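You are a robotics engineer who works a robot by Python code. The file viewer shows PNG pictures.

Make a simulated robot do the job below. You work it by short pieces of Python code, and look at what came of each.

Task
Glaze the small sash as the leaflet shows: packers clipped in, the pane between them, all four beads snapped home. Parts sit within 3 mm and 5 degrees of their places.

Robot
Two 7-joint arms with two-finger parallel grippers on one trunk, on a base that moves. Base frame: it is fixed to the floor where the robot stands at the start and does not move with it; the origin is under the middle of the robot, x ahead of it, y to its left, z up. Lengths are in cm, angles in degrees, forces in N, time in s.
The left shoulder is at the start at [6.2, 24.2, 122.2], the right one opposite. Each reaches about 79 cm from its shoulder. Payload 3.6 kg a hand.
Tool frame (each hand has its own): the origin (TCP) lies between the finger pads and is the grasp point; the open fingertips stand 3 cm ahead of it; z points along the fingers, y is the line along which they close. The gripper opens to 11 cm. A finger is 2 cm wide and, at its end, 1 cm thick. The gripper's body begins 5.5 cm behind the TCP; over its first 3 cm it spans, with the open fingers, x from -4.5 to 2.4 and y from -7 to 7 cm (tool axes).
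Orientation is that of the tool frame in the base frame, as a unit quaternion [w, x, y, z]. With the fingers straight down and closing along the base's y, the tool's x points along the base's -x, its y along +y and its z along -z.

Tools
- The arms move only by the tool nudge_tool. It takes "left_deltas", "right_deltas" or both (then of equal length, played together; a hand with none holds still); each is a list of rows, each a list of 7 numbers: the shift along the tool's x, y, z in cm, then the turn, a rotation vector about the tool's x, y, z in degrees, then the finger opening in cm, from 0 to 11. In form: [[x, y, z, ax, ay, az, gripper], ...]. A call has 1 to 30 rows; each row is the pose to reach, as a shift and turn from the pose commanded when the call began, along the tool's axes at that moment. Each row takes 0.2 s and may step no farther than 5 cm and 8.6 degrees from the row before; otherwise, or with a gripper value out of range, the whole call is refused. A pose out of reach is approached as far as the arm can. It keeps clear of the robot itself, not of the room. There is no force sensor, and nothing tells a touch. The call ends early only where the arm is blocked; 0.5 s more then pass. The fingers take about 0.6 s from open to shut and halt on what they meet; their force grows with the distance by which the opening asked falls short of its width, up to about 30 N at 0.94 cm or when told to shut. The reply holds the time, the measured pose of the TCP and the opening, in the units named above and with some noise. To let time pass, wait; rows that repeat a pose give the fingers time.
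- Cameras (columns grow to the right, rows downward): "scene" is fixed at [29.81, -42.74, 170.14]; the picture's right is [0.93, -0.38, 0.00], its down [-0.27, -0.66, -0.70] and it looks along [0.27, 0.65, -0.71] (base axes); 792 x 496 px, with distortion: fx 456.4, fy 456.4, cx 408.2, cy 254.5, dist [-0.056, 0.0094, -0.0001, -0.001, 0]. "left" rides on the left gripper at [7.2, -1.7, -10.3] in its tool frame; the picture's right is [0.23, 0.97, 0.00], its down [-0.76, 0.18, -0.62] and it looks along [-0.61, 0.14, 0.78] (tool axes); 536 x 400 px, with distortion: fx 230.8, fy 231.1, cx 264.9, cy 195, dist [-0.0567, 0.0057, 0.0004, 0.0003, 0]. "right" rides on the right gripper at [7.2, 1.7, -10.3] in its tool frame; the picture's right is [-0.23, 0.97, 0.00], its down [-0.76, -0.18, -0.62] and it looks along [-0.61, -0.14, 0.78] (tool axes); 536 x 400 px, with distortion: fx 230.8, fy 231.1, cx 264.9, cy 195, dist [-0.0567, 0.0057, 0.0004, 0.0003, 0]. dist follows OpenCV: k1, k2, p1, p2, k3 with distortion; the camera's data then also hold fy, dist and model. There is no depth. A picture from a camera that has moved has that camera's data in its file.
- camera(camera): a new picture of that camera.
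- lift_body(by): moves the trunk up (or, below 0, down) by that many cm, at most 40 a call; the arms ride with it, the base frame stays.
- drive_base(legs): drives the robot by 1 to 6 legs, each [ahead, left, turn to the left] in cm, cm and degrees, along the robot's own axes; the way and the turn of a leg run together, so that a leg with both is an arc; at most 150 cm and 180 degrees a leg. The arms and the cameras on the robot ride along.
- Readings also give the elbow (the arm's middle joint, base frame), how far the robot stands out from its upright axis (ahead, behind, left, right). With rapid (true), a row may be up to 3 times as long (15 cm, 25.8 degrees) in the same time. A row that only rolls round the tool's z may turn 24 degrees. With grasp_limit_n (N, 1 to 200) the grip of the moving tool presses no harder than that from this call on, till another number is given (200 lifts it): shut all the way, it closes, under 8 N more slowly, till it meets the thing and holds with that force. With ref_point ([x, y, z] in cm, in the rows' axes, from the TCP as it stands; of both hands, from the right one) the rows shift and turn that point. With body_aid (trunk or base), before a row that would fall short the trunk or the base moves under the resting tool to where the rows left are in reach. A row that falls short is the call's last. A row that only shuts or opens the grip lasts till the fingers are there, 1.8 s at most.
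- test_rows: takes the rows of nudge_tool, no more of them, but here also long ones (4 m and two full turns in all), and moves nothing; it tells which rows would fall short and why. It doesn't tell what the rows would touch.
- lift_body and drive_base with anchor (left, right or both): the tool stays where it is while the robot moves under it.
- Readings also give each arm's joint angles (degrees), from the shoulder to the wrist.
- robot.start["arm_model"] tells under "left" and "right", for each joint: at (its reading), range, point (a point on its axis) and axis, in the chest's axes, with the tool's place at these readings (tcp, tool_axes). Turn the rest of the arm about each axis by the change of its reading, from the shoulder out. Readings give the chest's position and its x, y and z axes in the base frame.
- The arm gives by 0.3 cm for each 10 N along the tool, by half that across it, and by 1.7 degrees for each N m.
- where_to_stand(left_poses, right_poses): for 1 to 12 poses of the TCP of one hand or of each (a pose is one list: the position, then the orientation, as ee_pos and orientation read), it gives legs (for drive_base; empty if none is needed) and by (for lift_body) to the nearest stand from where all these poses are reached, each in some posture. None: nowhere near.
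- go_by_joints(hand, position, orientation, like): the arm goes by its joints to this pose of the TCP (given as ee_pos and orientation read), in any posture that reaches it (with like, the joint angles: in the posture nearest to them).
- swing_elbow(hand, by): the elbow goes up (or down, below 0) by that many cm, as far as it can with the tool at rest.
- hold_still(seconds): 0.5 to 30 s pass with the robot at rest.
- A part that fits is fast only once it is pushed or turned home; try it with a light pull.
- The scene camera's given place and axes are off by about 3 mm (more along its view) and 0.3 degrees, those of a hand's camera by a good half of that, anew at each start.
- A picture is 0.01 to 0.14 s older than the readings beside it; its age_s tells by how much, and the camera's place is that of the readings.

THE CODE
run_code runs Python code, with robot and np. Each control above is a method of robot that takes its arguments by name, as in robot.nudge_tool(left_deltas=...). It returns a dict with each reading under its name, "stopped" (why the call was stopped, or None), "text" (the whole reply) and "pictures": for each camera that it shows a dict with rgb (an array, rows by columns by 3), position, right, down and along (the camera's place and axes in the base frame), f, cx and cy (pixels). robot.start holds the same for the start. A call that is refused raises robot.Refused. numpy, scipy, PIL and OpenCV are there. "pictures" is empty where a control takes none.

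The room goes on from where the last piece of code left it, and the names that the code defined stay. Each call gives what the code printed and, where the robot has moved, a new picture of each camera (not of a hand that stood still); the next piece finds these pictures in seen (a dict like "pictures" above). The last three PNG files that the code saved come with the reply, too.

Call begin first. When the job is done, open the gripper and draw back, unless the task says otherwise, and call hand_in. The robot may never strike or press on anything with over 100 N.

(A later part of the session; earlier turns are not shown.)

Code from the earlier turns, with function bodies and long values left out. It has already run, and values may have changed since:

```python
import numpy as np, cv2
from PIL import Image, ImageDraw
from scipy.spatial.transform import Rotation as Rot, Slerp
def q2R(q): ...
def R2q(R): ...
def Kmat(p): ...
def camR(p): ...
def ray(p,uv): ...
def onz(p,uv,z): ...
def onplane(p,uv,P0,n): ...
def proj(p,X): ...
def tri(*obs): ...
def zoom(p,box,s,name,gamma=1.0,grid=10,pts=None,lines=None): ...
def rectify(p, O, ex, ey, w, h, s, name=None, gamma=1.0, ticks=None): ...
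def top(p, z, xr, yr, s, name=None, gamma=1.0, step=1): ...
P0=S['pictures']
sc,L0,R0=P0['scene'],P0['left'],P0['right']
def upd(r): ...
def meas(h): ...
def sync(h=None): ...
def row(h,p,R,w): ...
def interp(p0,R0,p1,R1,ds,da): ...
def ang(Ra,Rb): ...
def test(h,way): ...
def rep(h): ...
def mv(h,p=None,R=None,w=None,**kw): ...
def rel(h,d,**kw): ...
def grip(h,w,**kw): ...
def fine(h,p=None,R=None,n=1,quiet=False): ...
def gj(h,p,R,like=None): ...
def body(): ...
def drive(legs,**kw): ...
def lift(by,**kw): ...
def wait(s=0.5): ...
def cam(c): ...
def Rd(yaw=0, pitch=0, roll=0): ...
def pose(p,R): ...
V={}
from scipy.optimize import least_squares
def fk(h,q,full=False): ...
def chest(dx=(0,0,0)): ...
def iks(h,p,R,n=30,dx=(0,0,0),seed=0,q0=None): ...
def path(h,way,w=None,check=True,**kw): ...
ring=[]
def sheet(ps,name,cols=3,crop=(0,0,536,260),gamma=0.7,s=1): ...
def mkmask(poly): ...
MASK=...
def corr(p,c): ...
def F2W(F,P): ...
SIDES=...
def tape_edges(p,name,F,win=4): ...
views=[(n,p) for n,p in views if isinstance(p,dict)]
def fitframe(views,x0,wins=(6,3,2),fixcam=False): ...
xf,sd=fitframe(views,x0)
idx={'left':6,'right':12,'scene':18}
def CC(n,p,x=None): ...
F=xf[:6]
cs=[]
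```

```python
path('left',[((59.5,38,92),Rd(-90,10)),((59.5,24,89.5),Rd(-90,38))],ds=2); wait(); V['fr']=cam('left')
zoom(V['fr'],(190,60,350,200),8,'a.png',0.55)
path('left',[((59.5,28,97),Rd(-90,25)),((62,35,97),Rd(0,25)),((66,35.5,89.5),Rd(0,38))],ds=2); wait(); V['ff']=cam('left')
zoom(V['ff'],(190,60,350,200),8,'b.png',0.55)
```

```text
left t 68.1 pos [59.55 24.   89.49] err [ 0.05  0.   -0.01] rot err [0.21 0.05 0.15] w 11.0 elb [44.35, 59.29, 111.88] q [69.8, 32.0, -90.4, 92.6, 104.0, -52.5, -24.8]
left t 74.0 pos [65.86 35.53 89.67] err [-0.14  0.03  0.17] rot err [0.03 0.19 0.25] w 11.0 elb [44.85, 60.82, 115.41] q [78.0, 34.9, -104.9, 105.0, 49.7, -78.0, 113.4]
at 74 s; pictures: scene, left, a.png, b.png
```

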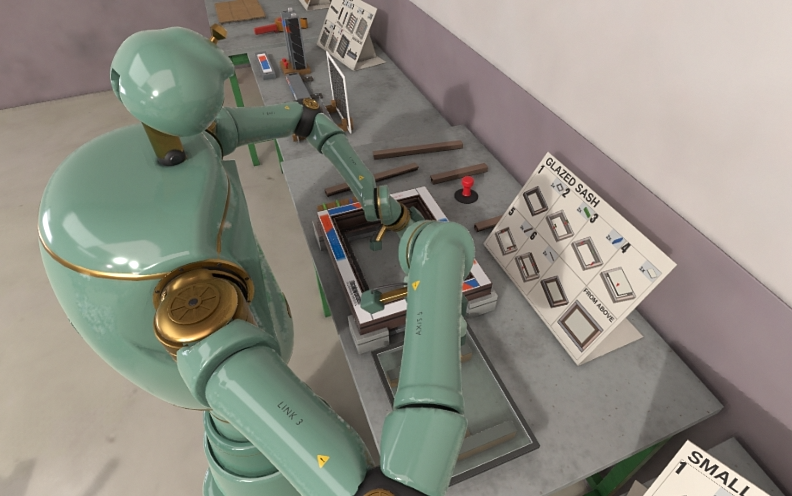

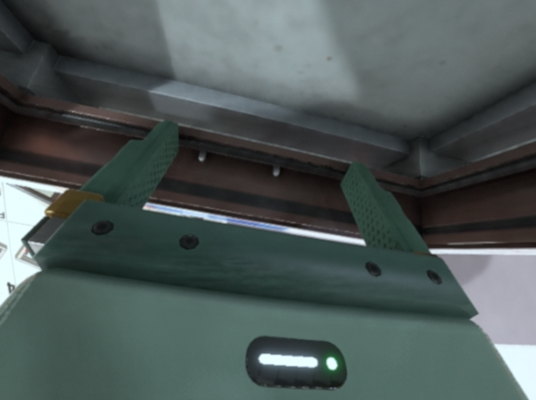

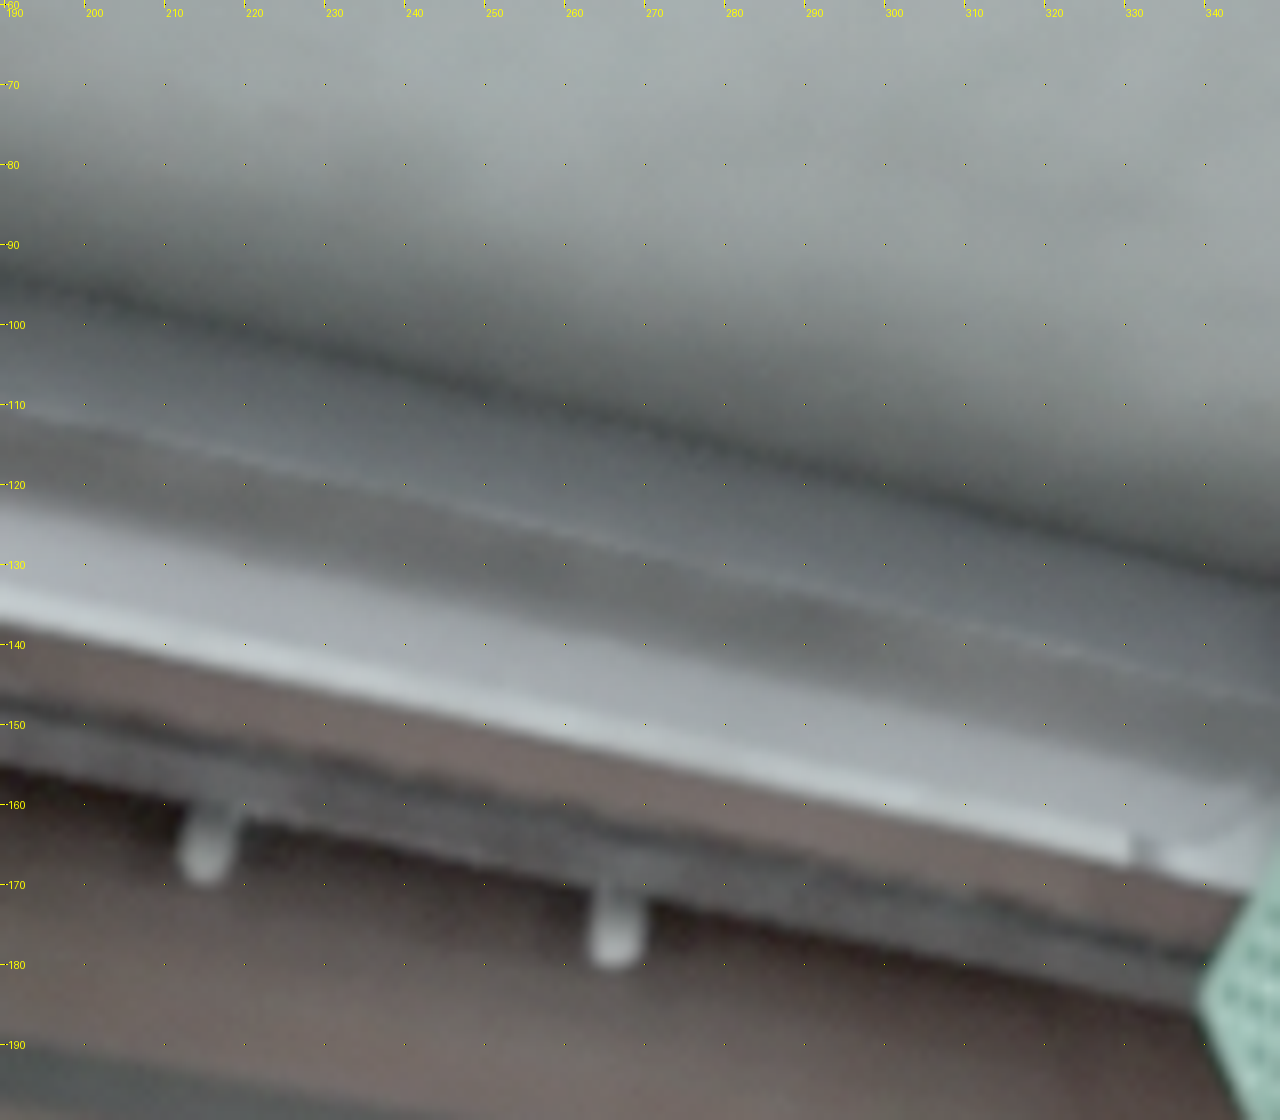

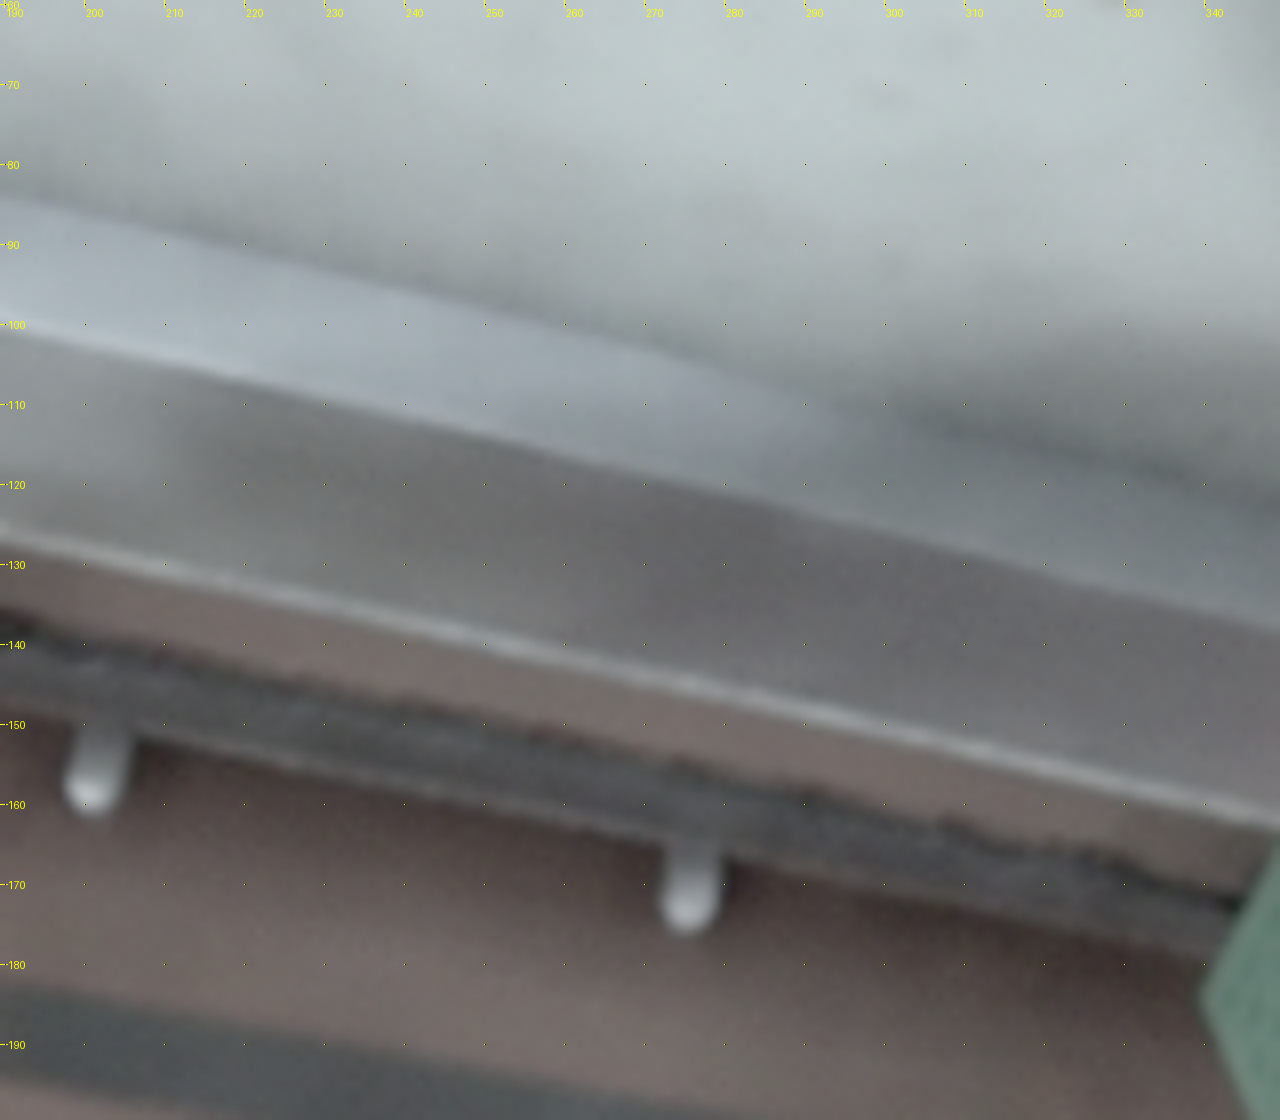

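```python
path('left',[((63,36,97),Rd(0,20)),((60,45,101),Rd(0,0))],ds=2.5)
def W2F(F,P):
    return F2W([0,0,-F[2]],np.array(P,float)-[F[0],F[1],0])
def half(F,sn): return F[4] if sn in('far','near') else F[5]
def SP(sn,n,t,z,F=None):
    F=xf[:6] if F is None else F
    N,T=SIDES[sn]; n,t,z=np.broadcast_arrays(n,t,z)
    return F2W(F,(half(F,sn)+n)[...,None]*N+t[...,None]*T+z[...,None]*np.array([0,0,1.]))
def toS(sn,X,F=None):
    F=xf[:6] if F is None else F
    N,T=SIDES[sn]; Y=W2F(F,X); return np.stack([Y@N-half(F,sn),Y@T,Y[...,2]],-1)
def fan(name,p,sn,trange,nn,zz):
    q=CC(name,p); c=toS(sn,q['position'])
    th=np.arctan2(nn-c[0],c[2]-zz); a=np.linspace(th.min(),th.max(),700); r=np.hypot(-1-c[0],c[2]-88)
    ts=np.arange(*trange,0.1)
    U=proj(q,SP(sn,(c[0]+r*np.sin(a))[:,None],ts[None,:],(c[2]-r*np.cos(a))[:,None])).astype(np.float32)
    g=cv2.remap((p['rgb']/255.).astype(np.float32)**0.6,U[...,0],U[...,1],cv2.INTER_CUBIC)
    m=cv2.remap(MASK[name].astype(np.float32),U[...,0],U[...,1],cv2.INTER_NEAREST)
    pr=(g*m[...,None]).sum(1)/np.maximum(m.sum(1),1)[:,None]
    return np.stack([np.interp(th,a,pr[:,k]) for k in range(3)],-1)
nn,zz=np.meshgrid(np.arange(-4,1,0.0125),np.arange(91.5,82.5,-0.0125))
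lst=[('left',cs[0],'left',(-7,-3)),('left',cs[1],'left',(-7,-3)),('left',cs[2],'left',(-8,-4)),('left',ring[7],'left',(3,7)),('left',V['ff'],'far',(3.5,6)),('left',ring[5],'far',(3.5,6)),('left',ring[3],'far',(-8,-4)),('left',V['fr'],'right',(3,6))]
fs=[fan(n,p,sn,tr,nn,zz) for n,p,sn,tr in lst]
def gridim(a):
    im=Image.fromarray((np.clip(a,0,1)*255).astype(np.uint8)); d=ImageDraw.Draw(im)
    for n in range(-4,1):
        for z in range(83,92):
            X,Y=(n+4)*80,(91.5-z)*80; d.line([X-3,Y,X+3,Y],fill=(255,255,0)); d.line([X,Y-3,X,Y+3],fill=(255,255,0))
            if n==-4: d.text((X+4,Y-5),str(z),fill=(255,255,0))
        d.text(((n+4)*80+2,2),str(n),fill=(255,255,0))
    return np.array(im)
Image.fromarray(np.vstack([np.hstack([gridim(f) for f in fs[:4]]),np.hstack([gridim(f) for f in fs[4:]])])).save('a.png')
```

```text
left t 76.7 pos [ 60.06  44.95 101.12] err [ 0.06 -0.05  0.12] rot err [-0.34 -0.    0.23] w 11.0 elb [41.87, 67.22, 125.06] q [98.4, 49.6, -101.2, 106.0, 118.5, -96.5, 85.4]
at 77 s; pictures: scene, left, a.png
```

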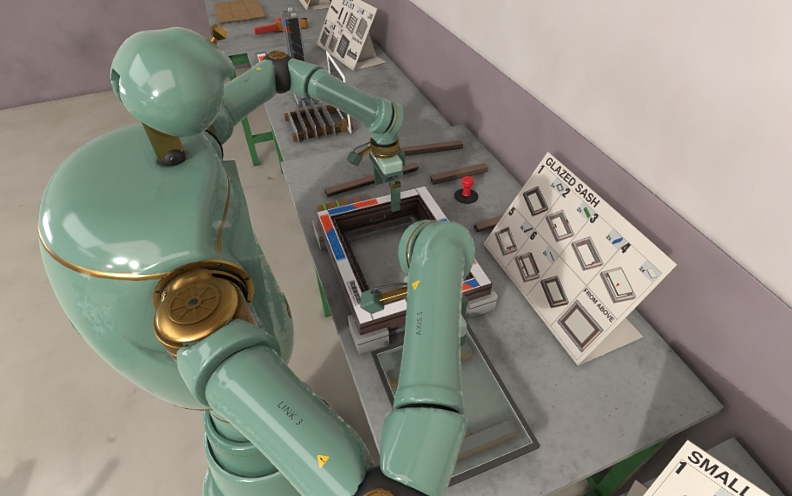

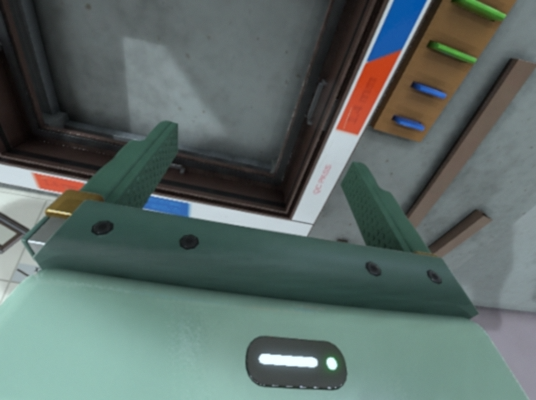

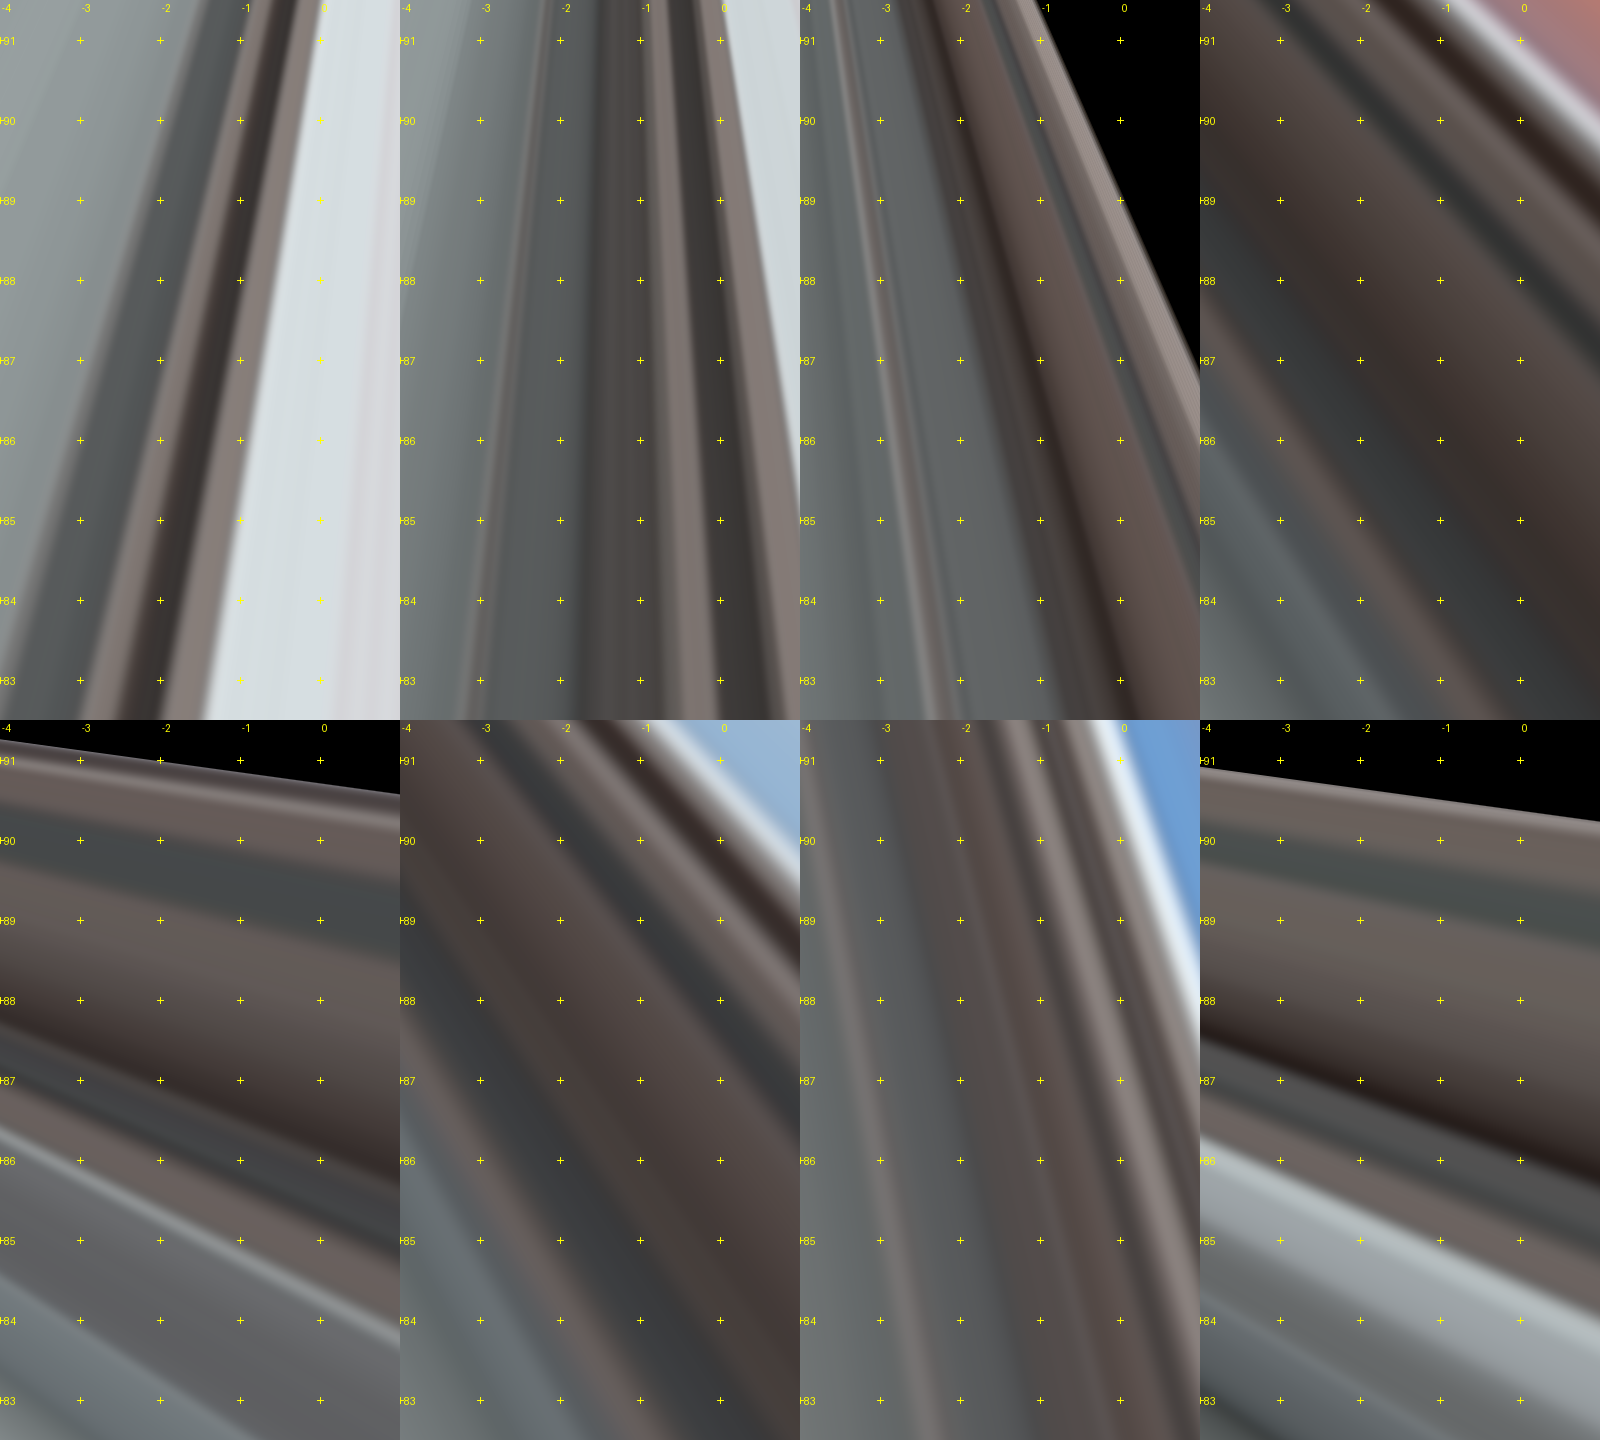

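```python
V['f4']=seen['left']
views=[('left',p) for p in ring+cs+[V['f4'],L0,V['L1'],V['L2'],V['t1'],V['t2'],V['t3'],V['ff'],V['fr']]]+[('right',p) for p in [P0['right'],V['R1'],V['f1'],V['f2'],V['f3'],V['pane1']]]+[('scene',P0['scene'])]
xf2,sd=fitframe(views,xf)
print(xf2.reshape(4,6)); print(sd.reshape(4,6))
def flat(p,name,z,xr,yr,s):
    g=rectify(p,[xr[1],yr[1],z],[0,-1,0],[-1,0,0],yr[1]-yr[0],xr[1]-xr[0],s).astype(np.float32).mean(2)
    m=rectify(dict(p,rgb=np.repeat(MASK[name][...,None]*255,3,2)),[xr[1],yr[1],z],[0,-1,0],[-1,0,0],yr[1]-yr[0],xr[1]-xr[0],s)[...,0]>250
    g=cv2.GaussianBlur(g,(0,0),1.5); b=cv2.GaussianBlur(g,(0,0),10)
    return (g/np.maximum(b,1)-1)*m, m
ims=[np.clip(128+1500*flat(CC('left',p,xf2),'left',82,(49,68),(22,47),16)[0],0,255).astype(np.uint8) for p in ring+cs[1:5]]
Image.fromarray(np.vstack([np.hstack(ims[i:i+4]) for i in (0,4,8)])).save('a.png')
```

```text
[(115, 0.22), (116, 0.63), (101, 0.4), (168, 0.55), (137, 0.24), (112, 0.7), (127, 0.43), (98, 0.2), (87, 0.46), (16, 0.29), (16, 0.59), (20, 0.48), (27, 0.55), (106, 0.34), (89, 0.37), (236, 0.26), (206, 0.27), (23, 0.74), (11, 0.51), (40, 0.76), (19, 0.92), (85, 0.19), (170, 0.15), (94, 0.23), (65, 0.68), (76, 0.98), (94, 0.53), (250, 0.21)]
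[[58.5  34.2  -0.84 90.79 12.97 16.95]
 [ 0.1  -0.13  0.46 -0.05 -0.32 -0.2 ]
 [-0.02 -0.22 -0.11 -0.23 -0.03 -0.13]
 [ 0.08 -0.01 -0.14 -0.05  0.02 -0.01]]
[[0.01 0.01 0.05 0.06 0.01 0.01]
 [0.03 0.05 0.05 0.04 0.04 0.04]
 [0.06 0.08 0.06 0.12 0.07 0.06]
 [0.22 0.2  0.2  0.1  0.11 0.14]]
at 77 s; pictures: a.png
```

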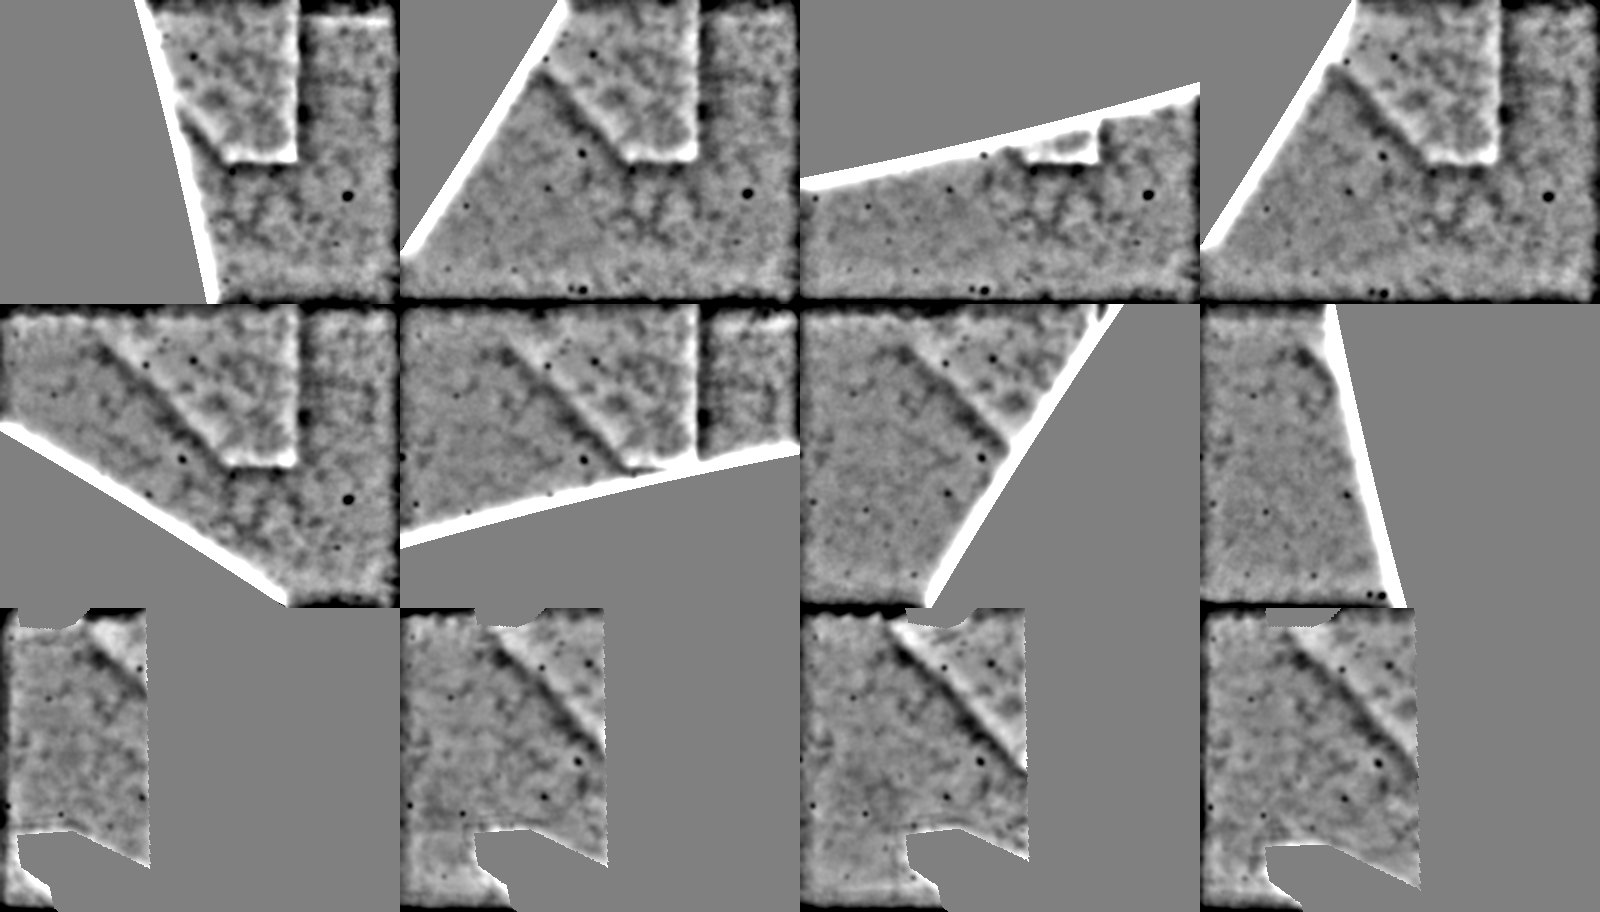

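```python
from scipy.ndimage import minimum_filter
def spots(p,name,z,xr,yr,s=20,thr=0.022):
    g=rectify(p,[xr[1],yr[1],z],[0,-1,0],[-1,0,0],yr[1]-yr[0],xr[1]-xr[0],s).astype(np.float32).mean(2)
    m=rectify(dict(p,rgb=np.repeat(MASK[name][...,None]*255,3,2)),[xr[1],yr[1],z],[0,-1,0],[-1,0,0],yr[1]-yr[0],xr[1]-xr[0],s)[...,0]>250
    m=cv2.erode(m.astype(np.uint8),np.ones((21,21),np.uint8),borderValue=0)>0
    a=cv2.GaussianBlur(g,(0,0),2.2); b=cv2.GaussianBlur(g,(0,0),5); d=a/np.maximum(b,1)-1
    I,J=np.nonzero((d==minimum_filter(d,11))&(d<-thr)&m); out=[]
    for i,j in zip(I,J):
        hx=d[i,j+2]-2*d[i,j]+d[i,j-2]; hy=d[i+2,j]-2*d[i,j]+d[i-2,j]; hxy=(d[i+2,j+2]+d[i-2,j-2]-d[i+2,j-2]-d[i-2,j+2])/4
        ev=np.linalg.eigvalsh([[hx,hxy],[hxy,hy]])
        if ev[0]<0.35*ev[1]: continue
        o=-np.linalg.solve([[hx,hxy],[hxy,hy]],[(d[i,j+2]-d[i,j-2])/2,(d[i+2,j]-d[i-2,j])/2])*2
        X=np.array([xr[1]-(i+o[1]+.5)/s,yr[1]-(j+o[0]+.5)/s,z]); out.append((X,proj(p,X)))
    return out
bav=[('left',p) for p in ring+cs+[V['f4'],V['ff'],V['fr']]]+[('right',p) for p in [V['f1'],V['f2'],V['f3']]]
SPT=[spots(CC(n,p,xf2),n,82,(49.5,67.5),(22.5,46),thr=0.009) for n,p in bav]
print([len(s) for s in SPT])
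cl=[]
for vi,s in enumerate(SPT):
    for X,u in s:
        best=None
        for c in cl:
            if np.linalg.norm(np.mean([a[1] for a in c],0)-X)<0.42 and all(a[0]!=vi for a in c): best=c;break
        if best is None: cl.append([(vi,X,u)])
        else: best.append((vi,X,u))
cl=[c for c in cl if len(c)>=4]; print(len(cl),[len(c) for c in cl])
def whiteok(sn,t):
    return not {'far':-14<t<5.5,'near':-19<t<0.5,'left':t>-2,'right':t>3}[sn]
def runba(sv_t,sv_r,x0=xf2):
    E=[]
    for n,p in bav:
        q=CC(n,p,x0); e=tape_edges(q,n,x0[:6],4)
        E.append([(sn,u) for sn,u in e if whiteok(sn,toS(sn,onz(q,u,x0[3]),x0[:6])[1])])
    nv=len(bav); npt=len(cl)
    OB=[[(ci,a[2]) for ci,c in enumerate(cl) for a in c if a[0]==vi] for vi in range(nv)]
    def res(y,split=False):
        x=y[:24]; F=x[:6]; zb=y[24]; P=np.c_[y[25:25+2*npt].reshape(-1,2),np.full(npt,zb)]; D=y[25+2*npt:].reshape(nv,6); out=[];o2=[]
        for vi,(n,p) in enumerate(bav):
            q=CC(n,p,x); q['position']=q['position']+D[vi,:3]
            q['right'],q['down'],q['along']=(Rot.from_rotvec(np.radians(D[vi,3:])).as_matrix()@camR(q)).T
            e=E[vi]
            if e:
                d=ray(q,np.array([a[1] for a in e])); r=np.zeros(len(e))
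                for sn in SIDES:
                    A,B=SP(sn,0,np.array([0,1.]),F[3],F); N=np.cross(A-q['position'],B-A); N/=np.linalg.norm(N)
                    m=np.array([b[0]==sn for b in e]); r[m]=d[m]@N*q['f']
                out.append(r/0.7)
            if OB[vi]: o2.append(((proj(q,P[[a[0] for a in OB[vi]]])-np.array([a[1] for a in OB[vi]]))/0.3).ravel())
        if split: return np.concatenate(out)*.7,np.concatenate(o2)*.3,D
        pr=np.r_[x[6:9]/.15,x[9:12]/.15,x[12:15]/.15,x[15:18]/.15,(x[18:]-x0[18:])*10,(D[:,:3]/sv_t).ravel(),(D[:,3:]/sv_r).ravel()]
        return np.r_[np.concatenate(out),np.concatenate(o2),pr]
    y0=np.r_[x0,82,np.array([np.mean([a[1] for a in c],0)[:2] for c in cl]).ravel(),np.zeros(nv*6)]
    o=least_squares(res,y0,loss='soft_l1',max_nfev=15); a,b,D=res(o.x,True)
    print('edge med',np.median(np.abs(a)),'spot med',np.median(np.abs(b)),'bench',o.x[24]); print(o.x[:24].reshape(4,6))
    return o.x,D
y,D=runba(0.06,0.12)
print(D)
```

```text
[77, 125, 67, 109, 112, 82, 55, 34, 50, 24, 37, 48, 55, 103, 34, 32, 58, 48, 60]
134 [4, 8, 12, 10, 12, 15, 10, 15, 10, 11, 15, 11, 7, 10, 14, 6, 9, 13, 9, 8, 9, 10, 10, 9, 7, 8, 6, 10, 8, 7, 4, 10, 10, 6, 5, 5, 5, 7, 6, 5, 5, 5, 4, 6, 6, 6, 5, 4, 5, 8, 5, 4, 4, 5, 5, 4, 5, 5, 6, 4, 6, 4, 4, 5, 8, 14, 11, 7, 6, 14, 4, 5, 4, 10, 7, 8, 8, 5, 8, 8, 4, 11, 9, 11, 5, 7, 6, 12, 10, 5, 4, 6, 12, 4, 12, 4, 9, 5, 6, 9, 7, 4, 8, 5, 7, 4, 7, 4, 8, 4, 4, 8, 4, 6, 12, 14, 8, 8, 5, 7, 11, 10, 9, 10, 4, 13, 10, 4, 4, 7, 9, 9, 4, 5]
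edge med 0.0788589191357155 spot med 0.19641280449801002 bench 81.96900294879885
[[58.48 34.28 -0.85 90.92 12.94 16.91]
 [ 0.08 -0.08  0.37 -0.08 -0.28 -0.19]
 [-0.05 -0.16 -0.07 -0.19 -0.01 -0.17]
 [ 0.08 -0.01 -0.14 -0.05  0.02 -0.01]]
[[ 0.02  0.02 -0.04  0.02  0.02  0.13]
 [-0.07  0.02 -0.03  0.03  0.03 -0.06]
 [ 0.    0.09  0.06  0.04  0.02  0.05]
 [ 0.05  0.07 -0.05  0.04 -0.03 -0.  ]
 [ 0.02  0.02 -0.08  0.03 -0.   -0.03]
 [ 0.02  0.11  0.05  0.06 -0.02 -0.06]
 [-0.05  0.   -0.04 -0.01  0.04  0.05]
 [ 0.05 -0.06  0.09 -0.01 -0.02 -0.01]
 [ 0.03  0.04 -0.07 -0.01 -0.02  0.02]
 [-0.02 -0.17  0.03 -0.06  0.01 -0.02]
 [-0.06 -0.11  0.   -0.05  0.03  0.01]
 [-0.05 -0.    0.02  0.    0.03 -0.03]
 [ 0.03 -0.08  0.   -0.03 -0.02  0.01]
 [-0.01  0.03 -0.05  0.03  0.02 -0.07]
 [-0.02  0.06 -0.03  0.06  0.    0.02]
 [-0.02  0.14  0.05 -0.    0.07 -0.  ]
 [ 0.05  0.02 -0.01 -0.02 -0.01  0.07]
 [ 0.04 -0.05  0.09 -0.   -0.03 -0.03]
 [-0.09 -0.   -0.04 -0.    0.06 -0.  ]]
at 77 s; pictures: none, as the robot has not moved
```

```python
xf=y[:24].copy(); F=xf[:6]
def withD(n,p,d):
    q=CC(n,p); q['position']=q['position']+d[:3]
    q['right'],q['down'],q['along']=(Rot.from_rotvec(np.radians(d[3:])).as_matrix()@camR(q)).T; return q
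Q={id(p):withD(n,p,D[i]) for i,(n,p) in enumerate(bav)}
# nominal mount from the start pictures
MNT={}
for h,sg in (('left',-1),('right',1)):
    ps=[];Rs=[]
    for i in range(1):
        r=wait(); p=cam(h); tp,tR=meas(h); MNT[h]=(tR.T@(p['position']-tp),tR.T@camR(p)); print(h,MNT[h][0],np.round(MNT[h][1].T,4).tolist())
def toolcam(h,cal=True):
    p=dict(P0[h]); p['position']=MNT[h][0]; p['right'],p['down'],p['along']=MNT[h][1].T
    return CC(h,p) if cal else p
pts=np.array([(x,y_,z) for x in(-1,1) for y_ in(-5.5,5.5) for z in (3,0)]+[(1,-6.5,3),(1,6.5,3)])
p=cam('left')
im=zoom(V['t3'],(120,100,400,230),5,None,0.7,pts=proj(toolcam('left'),pts)); d=ImageDraw.Draw(im)
for u,v in proj(toolcam('left',False),pts): d.ellipse([(u-120+.5)*5-2,(v-100+.5)*5-2,(u-120+.5)*5+2,(v-100+.5)*5+2],fill=(255,0,0))
im.save('b.png')
def fan(q,name,sn,trange,nn,zz):
    c=toS(sn,q['position'])
    th=np.arctan2(nn-c[0],c[2]-zz); a=np.linspace(th.min(),th.max(),900); r=np.hypot(-1-c[0],c[2]-88)
    ts=np.arange(*trange,0.1)
    U=proj(q,SP(sn,(c[0]+r*np.sin(a))[:,None],ts[None,:],(c[2]-r*np.cos(a))[:,None])).astype(np.float32)
    g=cv2.remap((q['rgb']/255.).astype(np.float32)**0.6,U[...,0],U[...,1],cv2.INTER_CUBIC)
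    m=cv2.remap(MASK[name].astype(np.float32),U[...,0],U[...,1],cv2.INTER_NEAREST)
    pr=(g*m[...,None]).sum(1)/np.maximum(m.sum(1),1)[:,None]
    return np.stack([np.interp(th,a,pr[:,k]) for k in range(3)],-1)
fs=[fan(Q[id(p)],n,sn,tr,nn,zz) for n,p,sn,tr in lst]
Image.fromarray(np.vstack([np.hstack([gridim(f) for f in fs[:4]]),np.hstack([gridim(f) for f in fs[4:]])])).save('a.png')
```

```text
left [  7.31  -1.57 -10.18] [[0.2283, 0.9736, 0.0], [-0.7619, 0.1786, -0.6226], [-0.6061, 0.1421, 0.7826]]
right [  7.33   1.85 -10.39] [[-0.2227, 0.9749, -0.0016], [-0.7615, -0.175, -0.624], [-0.6087, -0.1377, 0.7814]]
at 78 s; pictures: scene, b.png, a.png
```

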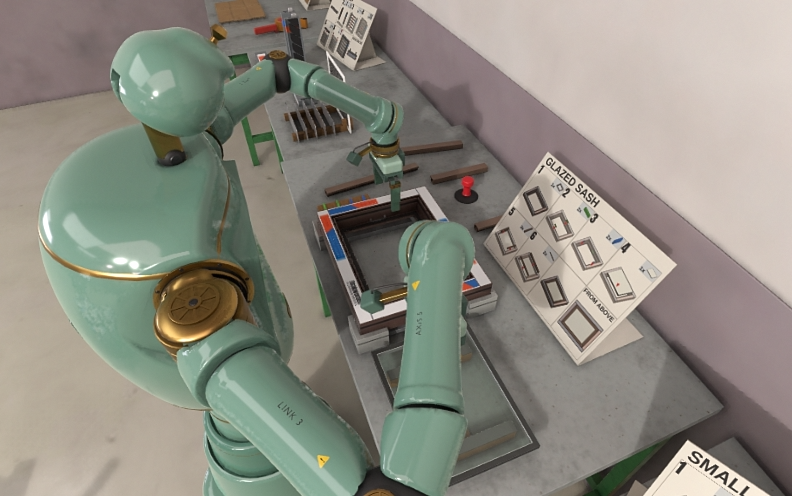

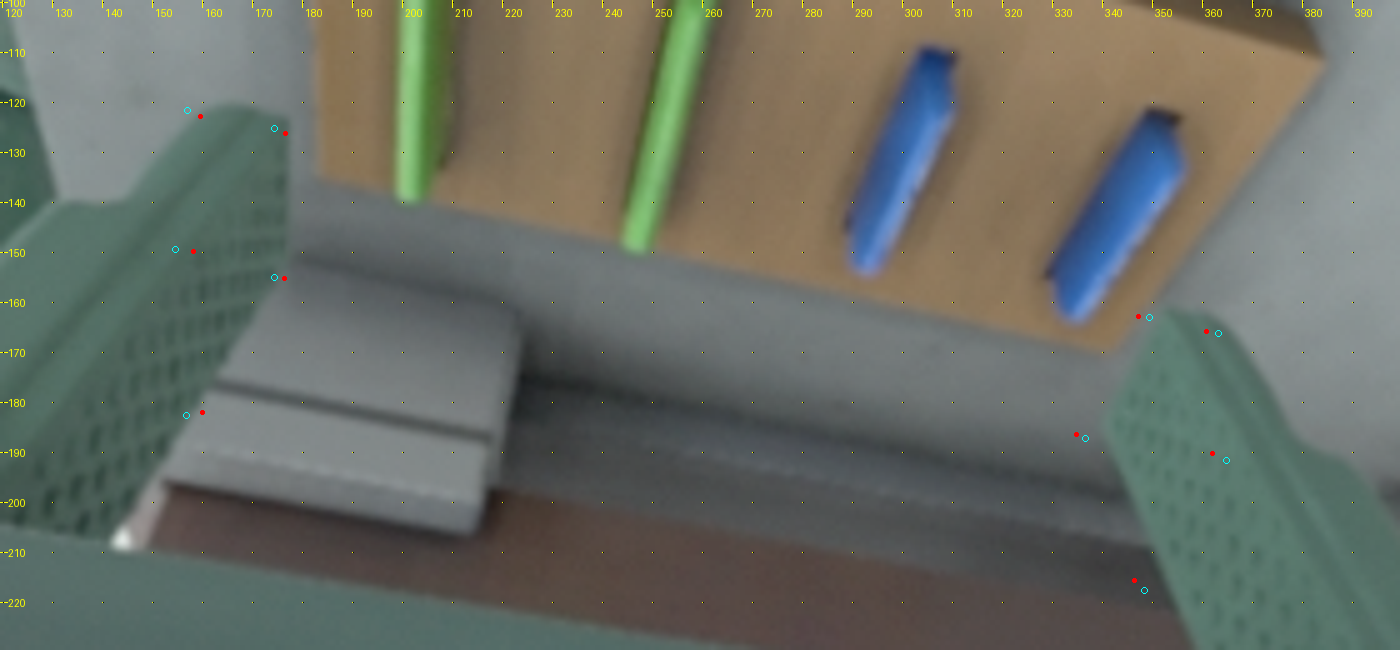

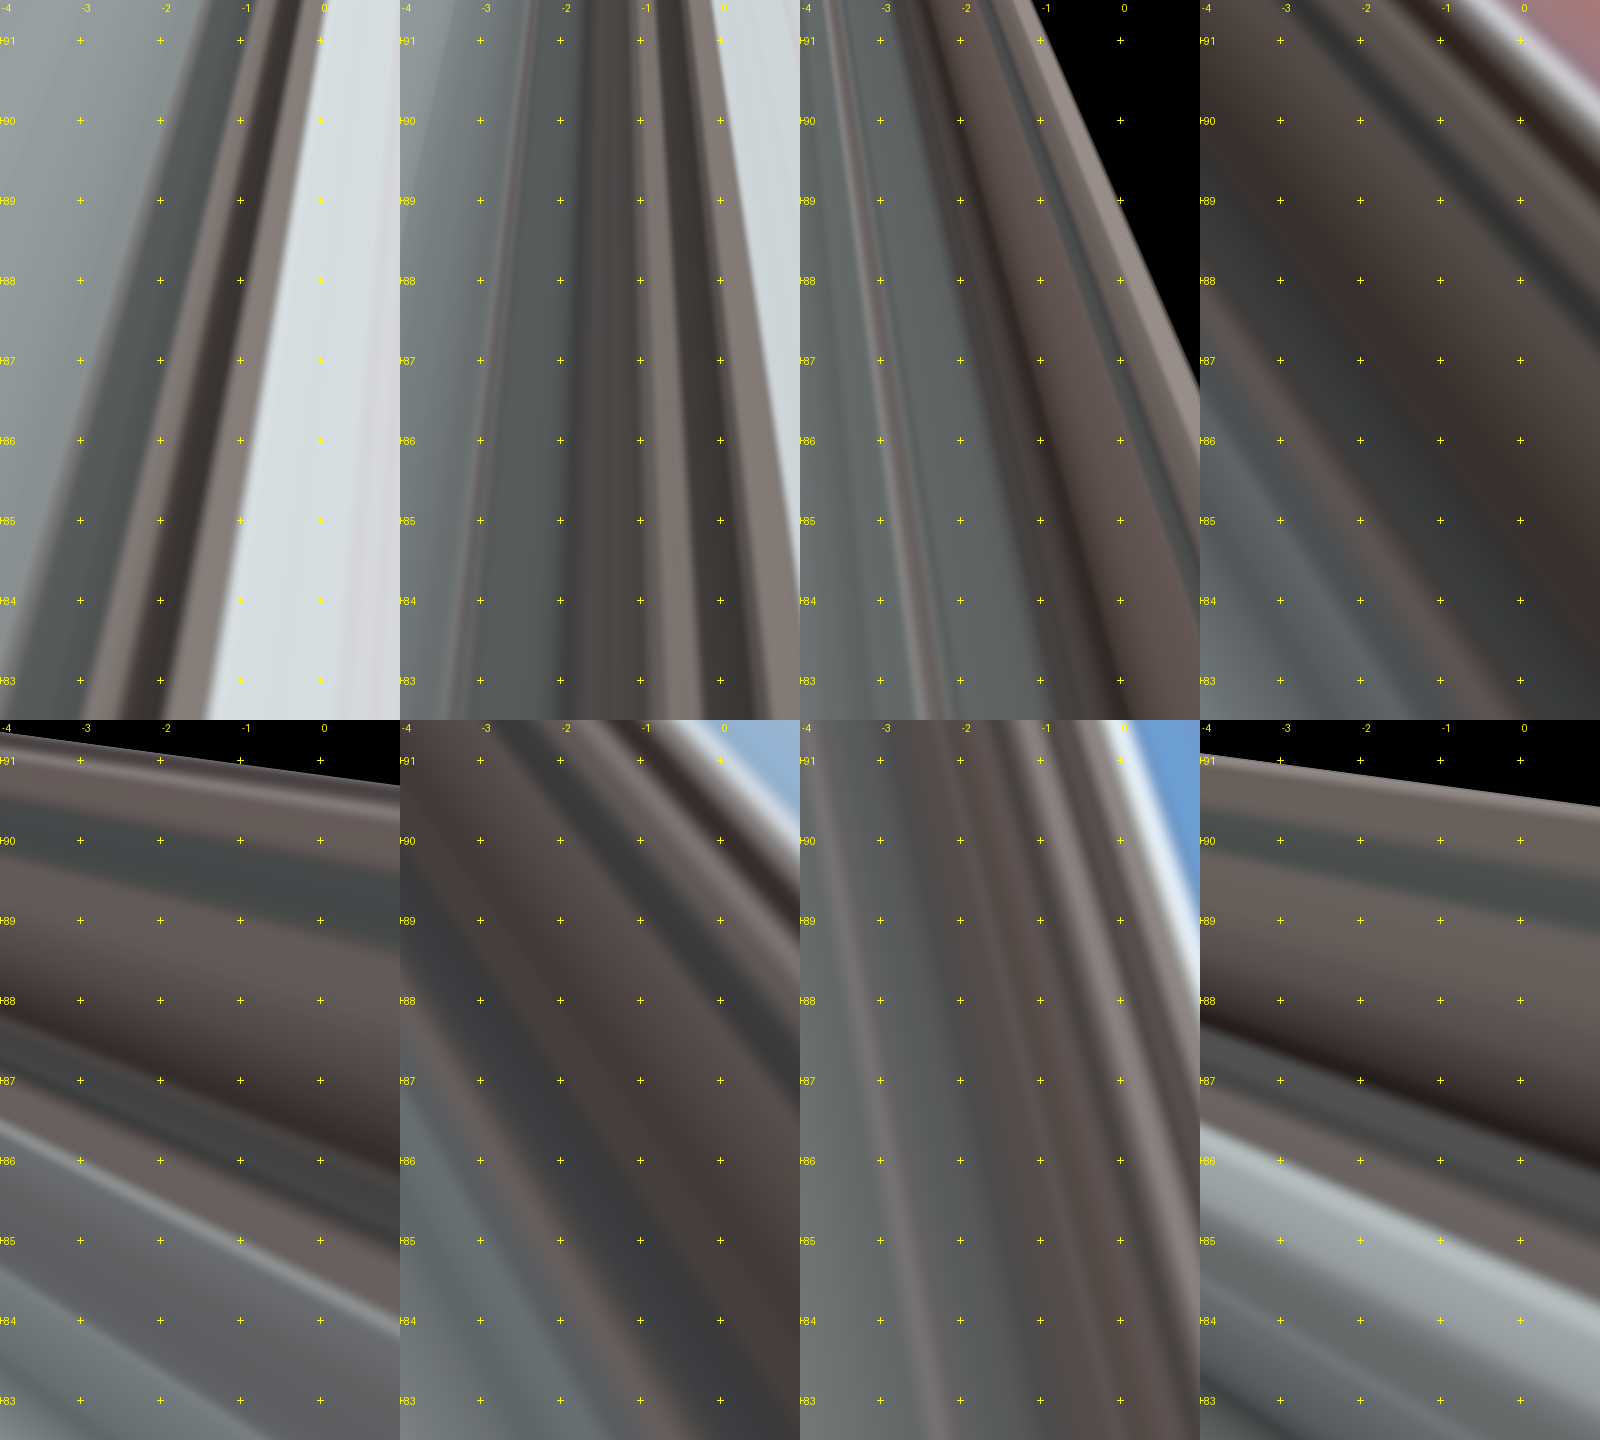

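```python
log=[((57.91,30.09,99.06),(58,30,99),(-90,10),(.1,.15,-.09)),((55.9,34.03,101.97),(56,34,102),(-135,0),(.21,.09,-.18)),((52.94,35.07,98.97),(53,35,99),(-180,8),(.21,.14,-.24)),((58.03,38.14,107.96),(58,38,108),(-135,10),(.22,-.09,.2)),((59.95,32.98,103.05),(60,33,103),(-45,5),(.18,.21,-.07)),((62.88,36.11,99.02),(63,36,99),(0,5),(.33,.19,.36)),((60.01,40.12,102.99),(60,40,103),(45,5),(.16,-.02,.23)),((57.95,42.11,99.0),(58,42,99),(90,10),(.07,-.18,.15)),
((59.95,46.13,93.04),(60,46,93),(-90,0),(-.08,.24,-.08)),((59.94,44.54,88.95),(60,44.5,89),(-90,-10),(.14,-.24,-.1)),((59.93,41.03,89.06),(60,41,89),(-90,-10),(-.02,-.25,.06)),((59.87,38.11,89.15),(60,38,89),(-90,-20),(.03,-.01,.08)),((59.48,42.95,90.1),(59.5,42.8,90),(-90,-3),(-.16,-.24,-.17)),((60.06,44.95,101.12),(60,45,101),(0,0),(-.34,0,.23)),((65.86,35.53,89.67),(66,35.5,89.5),(0,38),(.03,.19,.25)),((59.55,24,89.49),(59.5,24,89.5),(-90,38),(.21,.05,.15))]
Mn=MNT['left'][1]
A=[]
for (n,p),(pm,pc,yp,re) in zip(bav,log):
    Rc=Rd(*yp); Rm=Rot.from_rotvec(np.radians(re)).as_matrix()@Rc; q=Q[id(p)]
    a=[Rm.T@(p['position']-pm),Rm.T@(q['position']-pm),Rc.T@(q['position']-pc),np.degrees(Rot.from_matrix(Rm.T@camR(p)@Mn.T).as_rotvec()),np.degrees(Rot.from_matrix(Rm.T@camR(q)@Mn.T).as_rotvec()),np.degrees(Rot.from_matrix(Rc.T@camR(q)@Mn.T).as_rotvec())]
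    A.append(a); print(*a)
A=np.array(A); print(A.mean(0)); print(A.std(0))
```

```text
[  7.36  -1.69 -10.26] [ 7.24 -1.55 -9.89] [ 7.3  -1.61 -9.98] [-0.09 -0.19  0.2 ] [ 0.21 -0.32  0.09] [ 0.38 -0.22  0.16]
[  7.43  -1.67 -10.38] [  7.25  -1.61 -10.01] [  7.19  -1.65 -10.  ] [-0.08 -0.03 -0.09] [ 0.27 -0.19 -0.01] [ 0.49 -0.1   0.17]
[  7.3   -1.71 -10.35] [  7.15  -1.69 -10.07] [  7.13  -1.69 -10.02] [-0.19  0.04 -0.09] [ 0.16 -0.14 -0.12] [ 0.4  -0.28  0.09]
[  7.12  -1.72 -10.34] [ 7.06 -1.62 -9.97] [ 7.14 -1.72 -9.98] [-0.18 -0.03  0.21] [ 0.13 -0.14  0.23] [0.19 0.08 0.02]
[  7.38  -1.68 -10.4 ] [ 7.25 -1.54 -9.98] [  7.22  -1.58 -10.07] [-0.07 -0.2   0.12] [ 0.22 -0.34  0.17] [ 0.25 -0.07  0.24]
[  7.2   -1.81 -10.23] [ 7.03 -1.59 -9.94] [ 7.1  -1.59 -9.98] [ 0.04 -0.05  0.23] [ 0.3  -0.22  0.32] [-0.06 -0.03 -0.01]
[  7.15  -1.66 -10.35] [ 7.04 -1.5  -9.98] [ 6.97 -1.47 -9.94] [0.11 0.01 0.35] [ 0.39 -0.12  0.33] [ 0.28 -0.25  0.11]
[  7.15  -1.59 -10.19] [ 7.05 -1.53 -9.95] [ 6.95 -1.48 -9.93] [0.02 0.02 0.37] [ 0.36 -0.13  0.4 ] [ 0.51 -0.2   0.23]
[  7.14  -1.7  -10.41] [  7.04  -1.56 -10.  ] [  7.18  -1.56 -10.04] [-0.06 -0.01  0.01] [ 0.23 -0.17  0.02] [ 0.47 -0.25  0.1 ]
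[  7.45  -1.74 -10.34] [  7.15  -1.64 -10.06] [  7.15  -1.74 -10.01] [-0.04 -0.04  0.04] [ 0.28 -0.25  0.08] [ 0.03 -0.11  0.14]
[  7.42  -1.55 -10.29] [ 7.17 -1.5  -9.97] [  7.21  -1.62 -10.02] [ 0.04 -0.01  0.22] [ 0.38 -0.21  0.24] [ 0.15 -0.23  0.14]
[  7.21  -1.53 -10.25] [ 7.07 -1.47 -9.93] [  7.22  -1.61 -10.04] [-0.08 -0.14  0.09] [ 0.25 -0.29  0.16] [ 0.27 -0.26  0.08]
[  7.26  -1.68 -10.33] [  7.03  -1.53 -10.  ] [  7.22  -1.57 -10.07] [0.19 0.12 0.04] [ 0.48 -0.07  0.05] [ 0.23 -0.23  0.21]
[  7.28  -1.6  -10.25] [ 7.14 -1.46 -9.87] [  7.07  -1.48 -10.  ] [-0.1  -0.1   0.11] [ 0.18 -0.24  0.2 ] [ 0.52 -0.24 -0.03]
[  7.21  -1.72 -10.26] [ 7.1  -1.54 -9.91] [  7.07  -1.57 -10.15] [ 0.1  -0.08  0.12] [ 0.35 -0.24  0.17] [ 0.17 -0.05 -0.01]
[  7.31  -1.74 -10.33] [  7.24  -1.65 -10.12] [  7.21  -1.63 -10.14] [ 0.02 -0.15  0.12] [ 0.38 -0.31  0.1 ] [ 0.33 -0.1  -0.05]
[[  7.27  -1.68 -10.31]
 [  7.13  -1.56  -9.98]
 [  7.15  -1.6  -10.02]
 [ -0.02  -0.05   0.13]
 [  0.29  -0.21   0.15]
 [  0.29  -0.16   0.1 ]]
[[0.11 0.07 0.06]
 [0.08 0.06 0.06]
 [0.09 0.08 0.06]
 [0.1  0.08 0.13]
 [0.09 0.08 0.13]
 [0.16 0.1  0.09]]
at 78 s; pictures: none, as the robot has not moved
```

```python
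Mn=np.array([[0.2283,0.9736,0],[-0.7619,0.1786,-0.6226],[-0.6061,0.1421,0.7826]]).T
MNT['left']=(np.array([7.14,-1.58,-10.0]),Rot.from_rotvec(np.radians([.29,-.19,.12])).as_matrix()@Mn)
def toolcam(h,p=None):
    p=dict(P0[h] if p is None else p); p['position']=MNT[h][0]; p['right'],p['down'],p['along']=MNT[h][1].T; return p
zoom(V['t3'],(120,100,400,230),5,'b.png',0.7,pts=proj(toolcam('left'),pts))
def srect(q,sn,mode,val,tr,br,s,gamma=0.55,step=0.5,mark=None):
    # mode 'z': plane z=val, vertical axis n (up = outward); mode 'n': plane n=val, vertical axis z. t grows to the left (as seen from inside)
    t,b=np.meshgrid(tr[1]-(np.arange(int((tr[1]-tr[0])*s))+.5)/s,br[1]-(np.arange(int((br[1]-br[0])*s))+.5)/s)
    X=SP(sn,b,t,val) if mode=='z' else SP(sn,val,t,b)
    U=proj(q,X).astype(np.float32)
    im=Image.fromarray(cv2.remap((255*(q['rgb']/255.)**gamma).astype(np.uint8),U[...,0],U[...,1],cv2.INTER_CUBIC)); d=ImageDraw.Draw(im)
    for tt in np.arange(np.ceil(tr[0]/step)*step,tr[1],step):
        X=(tr[1]-tt)*s; d.text((X-6,1),'%g'%tt,fill=(255,255,0))
        for bb in np.arange(np.ceil(br[0]/step)*step,br[1],step):
            Y=(br[1]-bb)*s; d.line([X-2,Y,X+2,Y],fill=(255,255,0)); d.line([X,Y-2,X,Y+2],fill=(255,255,0))
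    for bb in np.arange(np.ceil(br[0]/step)*step,br[1],step): d.text((1,(br[1]-bb)*s-5),'%g'%bb,fill=(255,255,0))
    d.text((30,14),'%s %s=%g'%(sn,mode,val),fill=(0,255,255))
    return np.array(im)
def grid(ims,cols,name):
    h=max(i.shape[0] for i in ims); w=max(i.shape[1] for i in ims); o=np.zeros((h*(-(-len(ims)//cols)),w*cols,3),np.uint8)
    for k,i in enumerate(ims): o[k//cols*h:k//cols*h+i.shape[0],k%cols*w:k%cols*w+i.shape[1]]=i
    Image.fromarray(o).save(name)
g=lambda p:Q[id(p)]
grid([srect(g(cs[1]),'left','z',87,(-3.5,3.5),(-3.2,0.3),110),srect(g(cs[4]),'left','z',87,(-3.5,3.5),(-3.2,0.3),110),
 srect(g(V['fr']),'right','n',-1.5,(-3.5,3.5),(85,88.5),110),srect(g(V['ff']),'far','n',-1.5,(-3.5,3.5),(85,88.5),110),
 srect(g(ring[7]),'left','n',-1.5,(-3.5,3.5),(85,88.5),110),srect(g(V['f2']),'far','n',-1.5,(-3.5,3.5),(85,88.5),110),
 srect(g(ring[0]),'right','n',-1.5,(-3.5,3.5),(85,88.5),110),srect(g(V['f3']),'far','n',-1.5,(-3.5,3.5),(85,88.5),110)],2,'a.png')
```

```text
at 78 s; pictures: b.png, a.png
```

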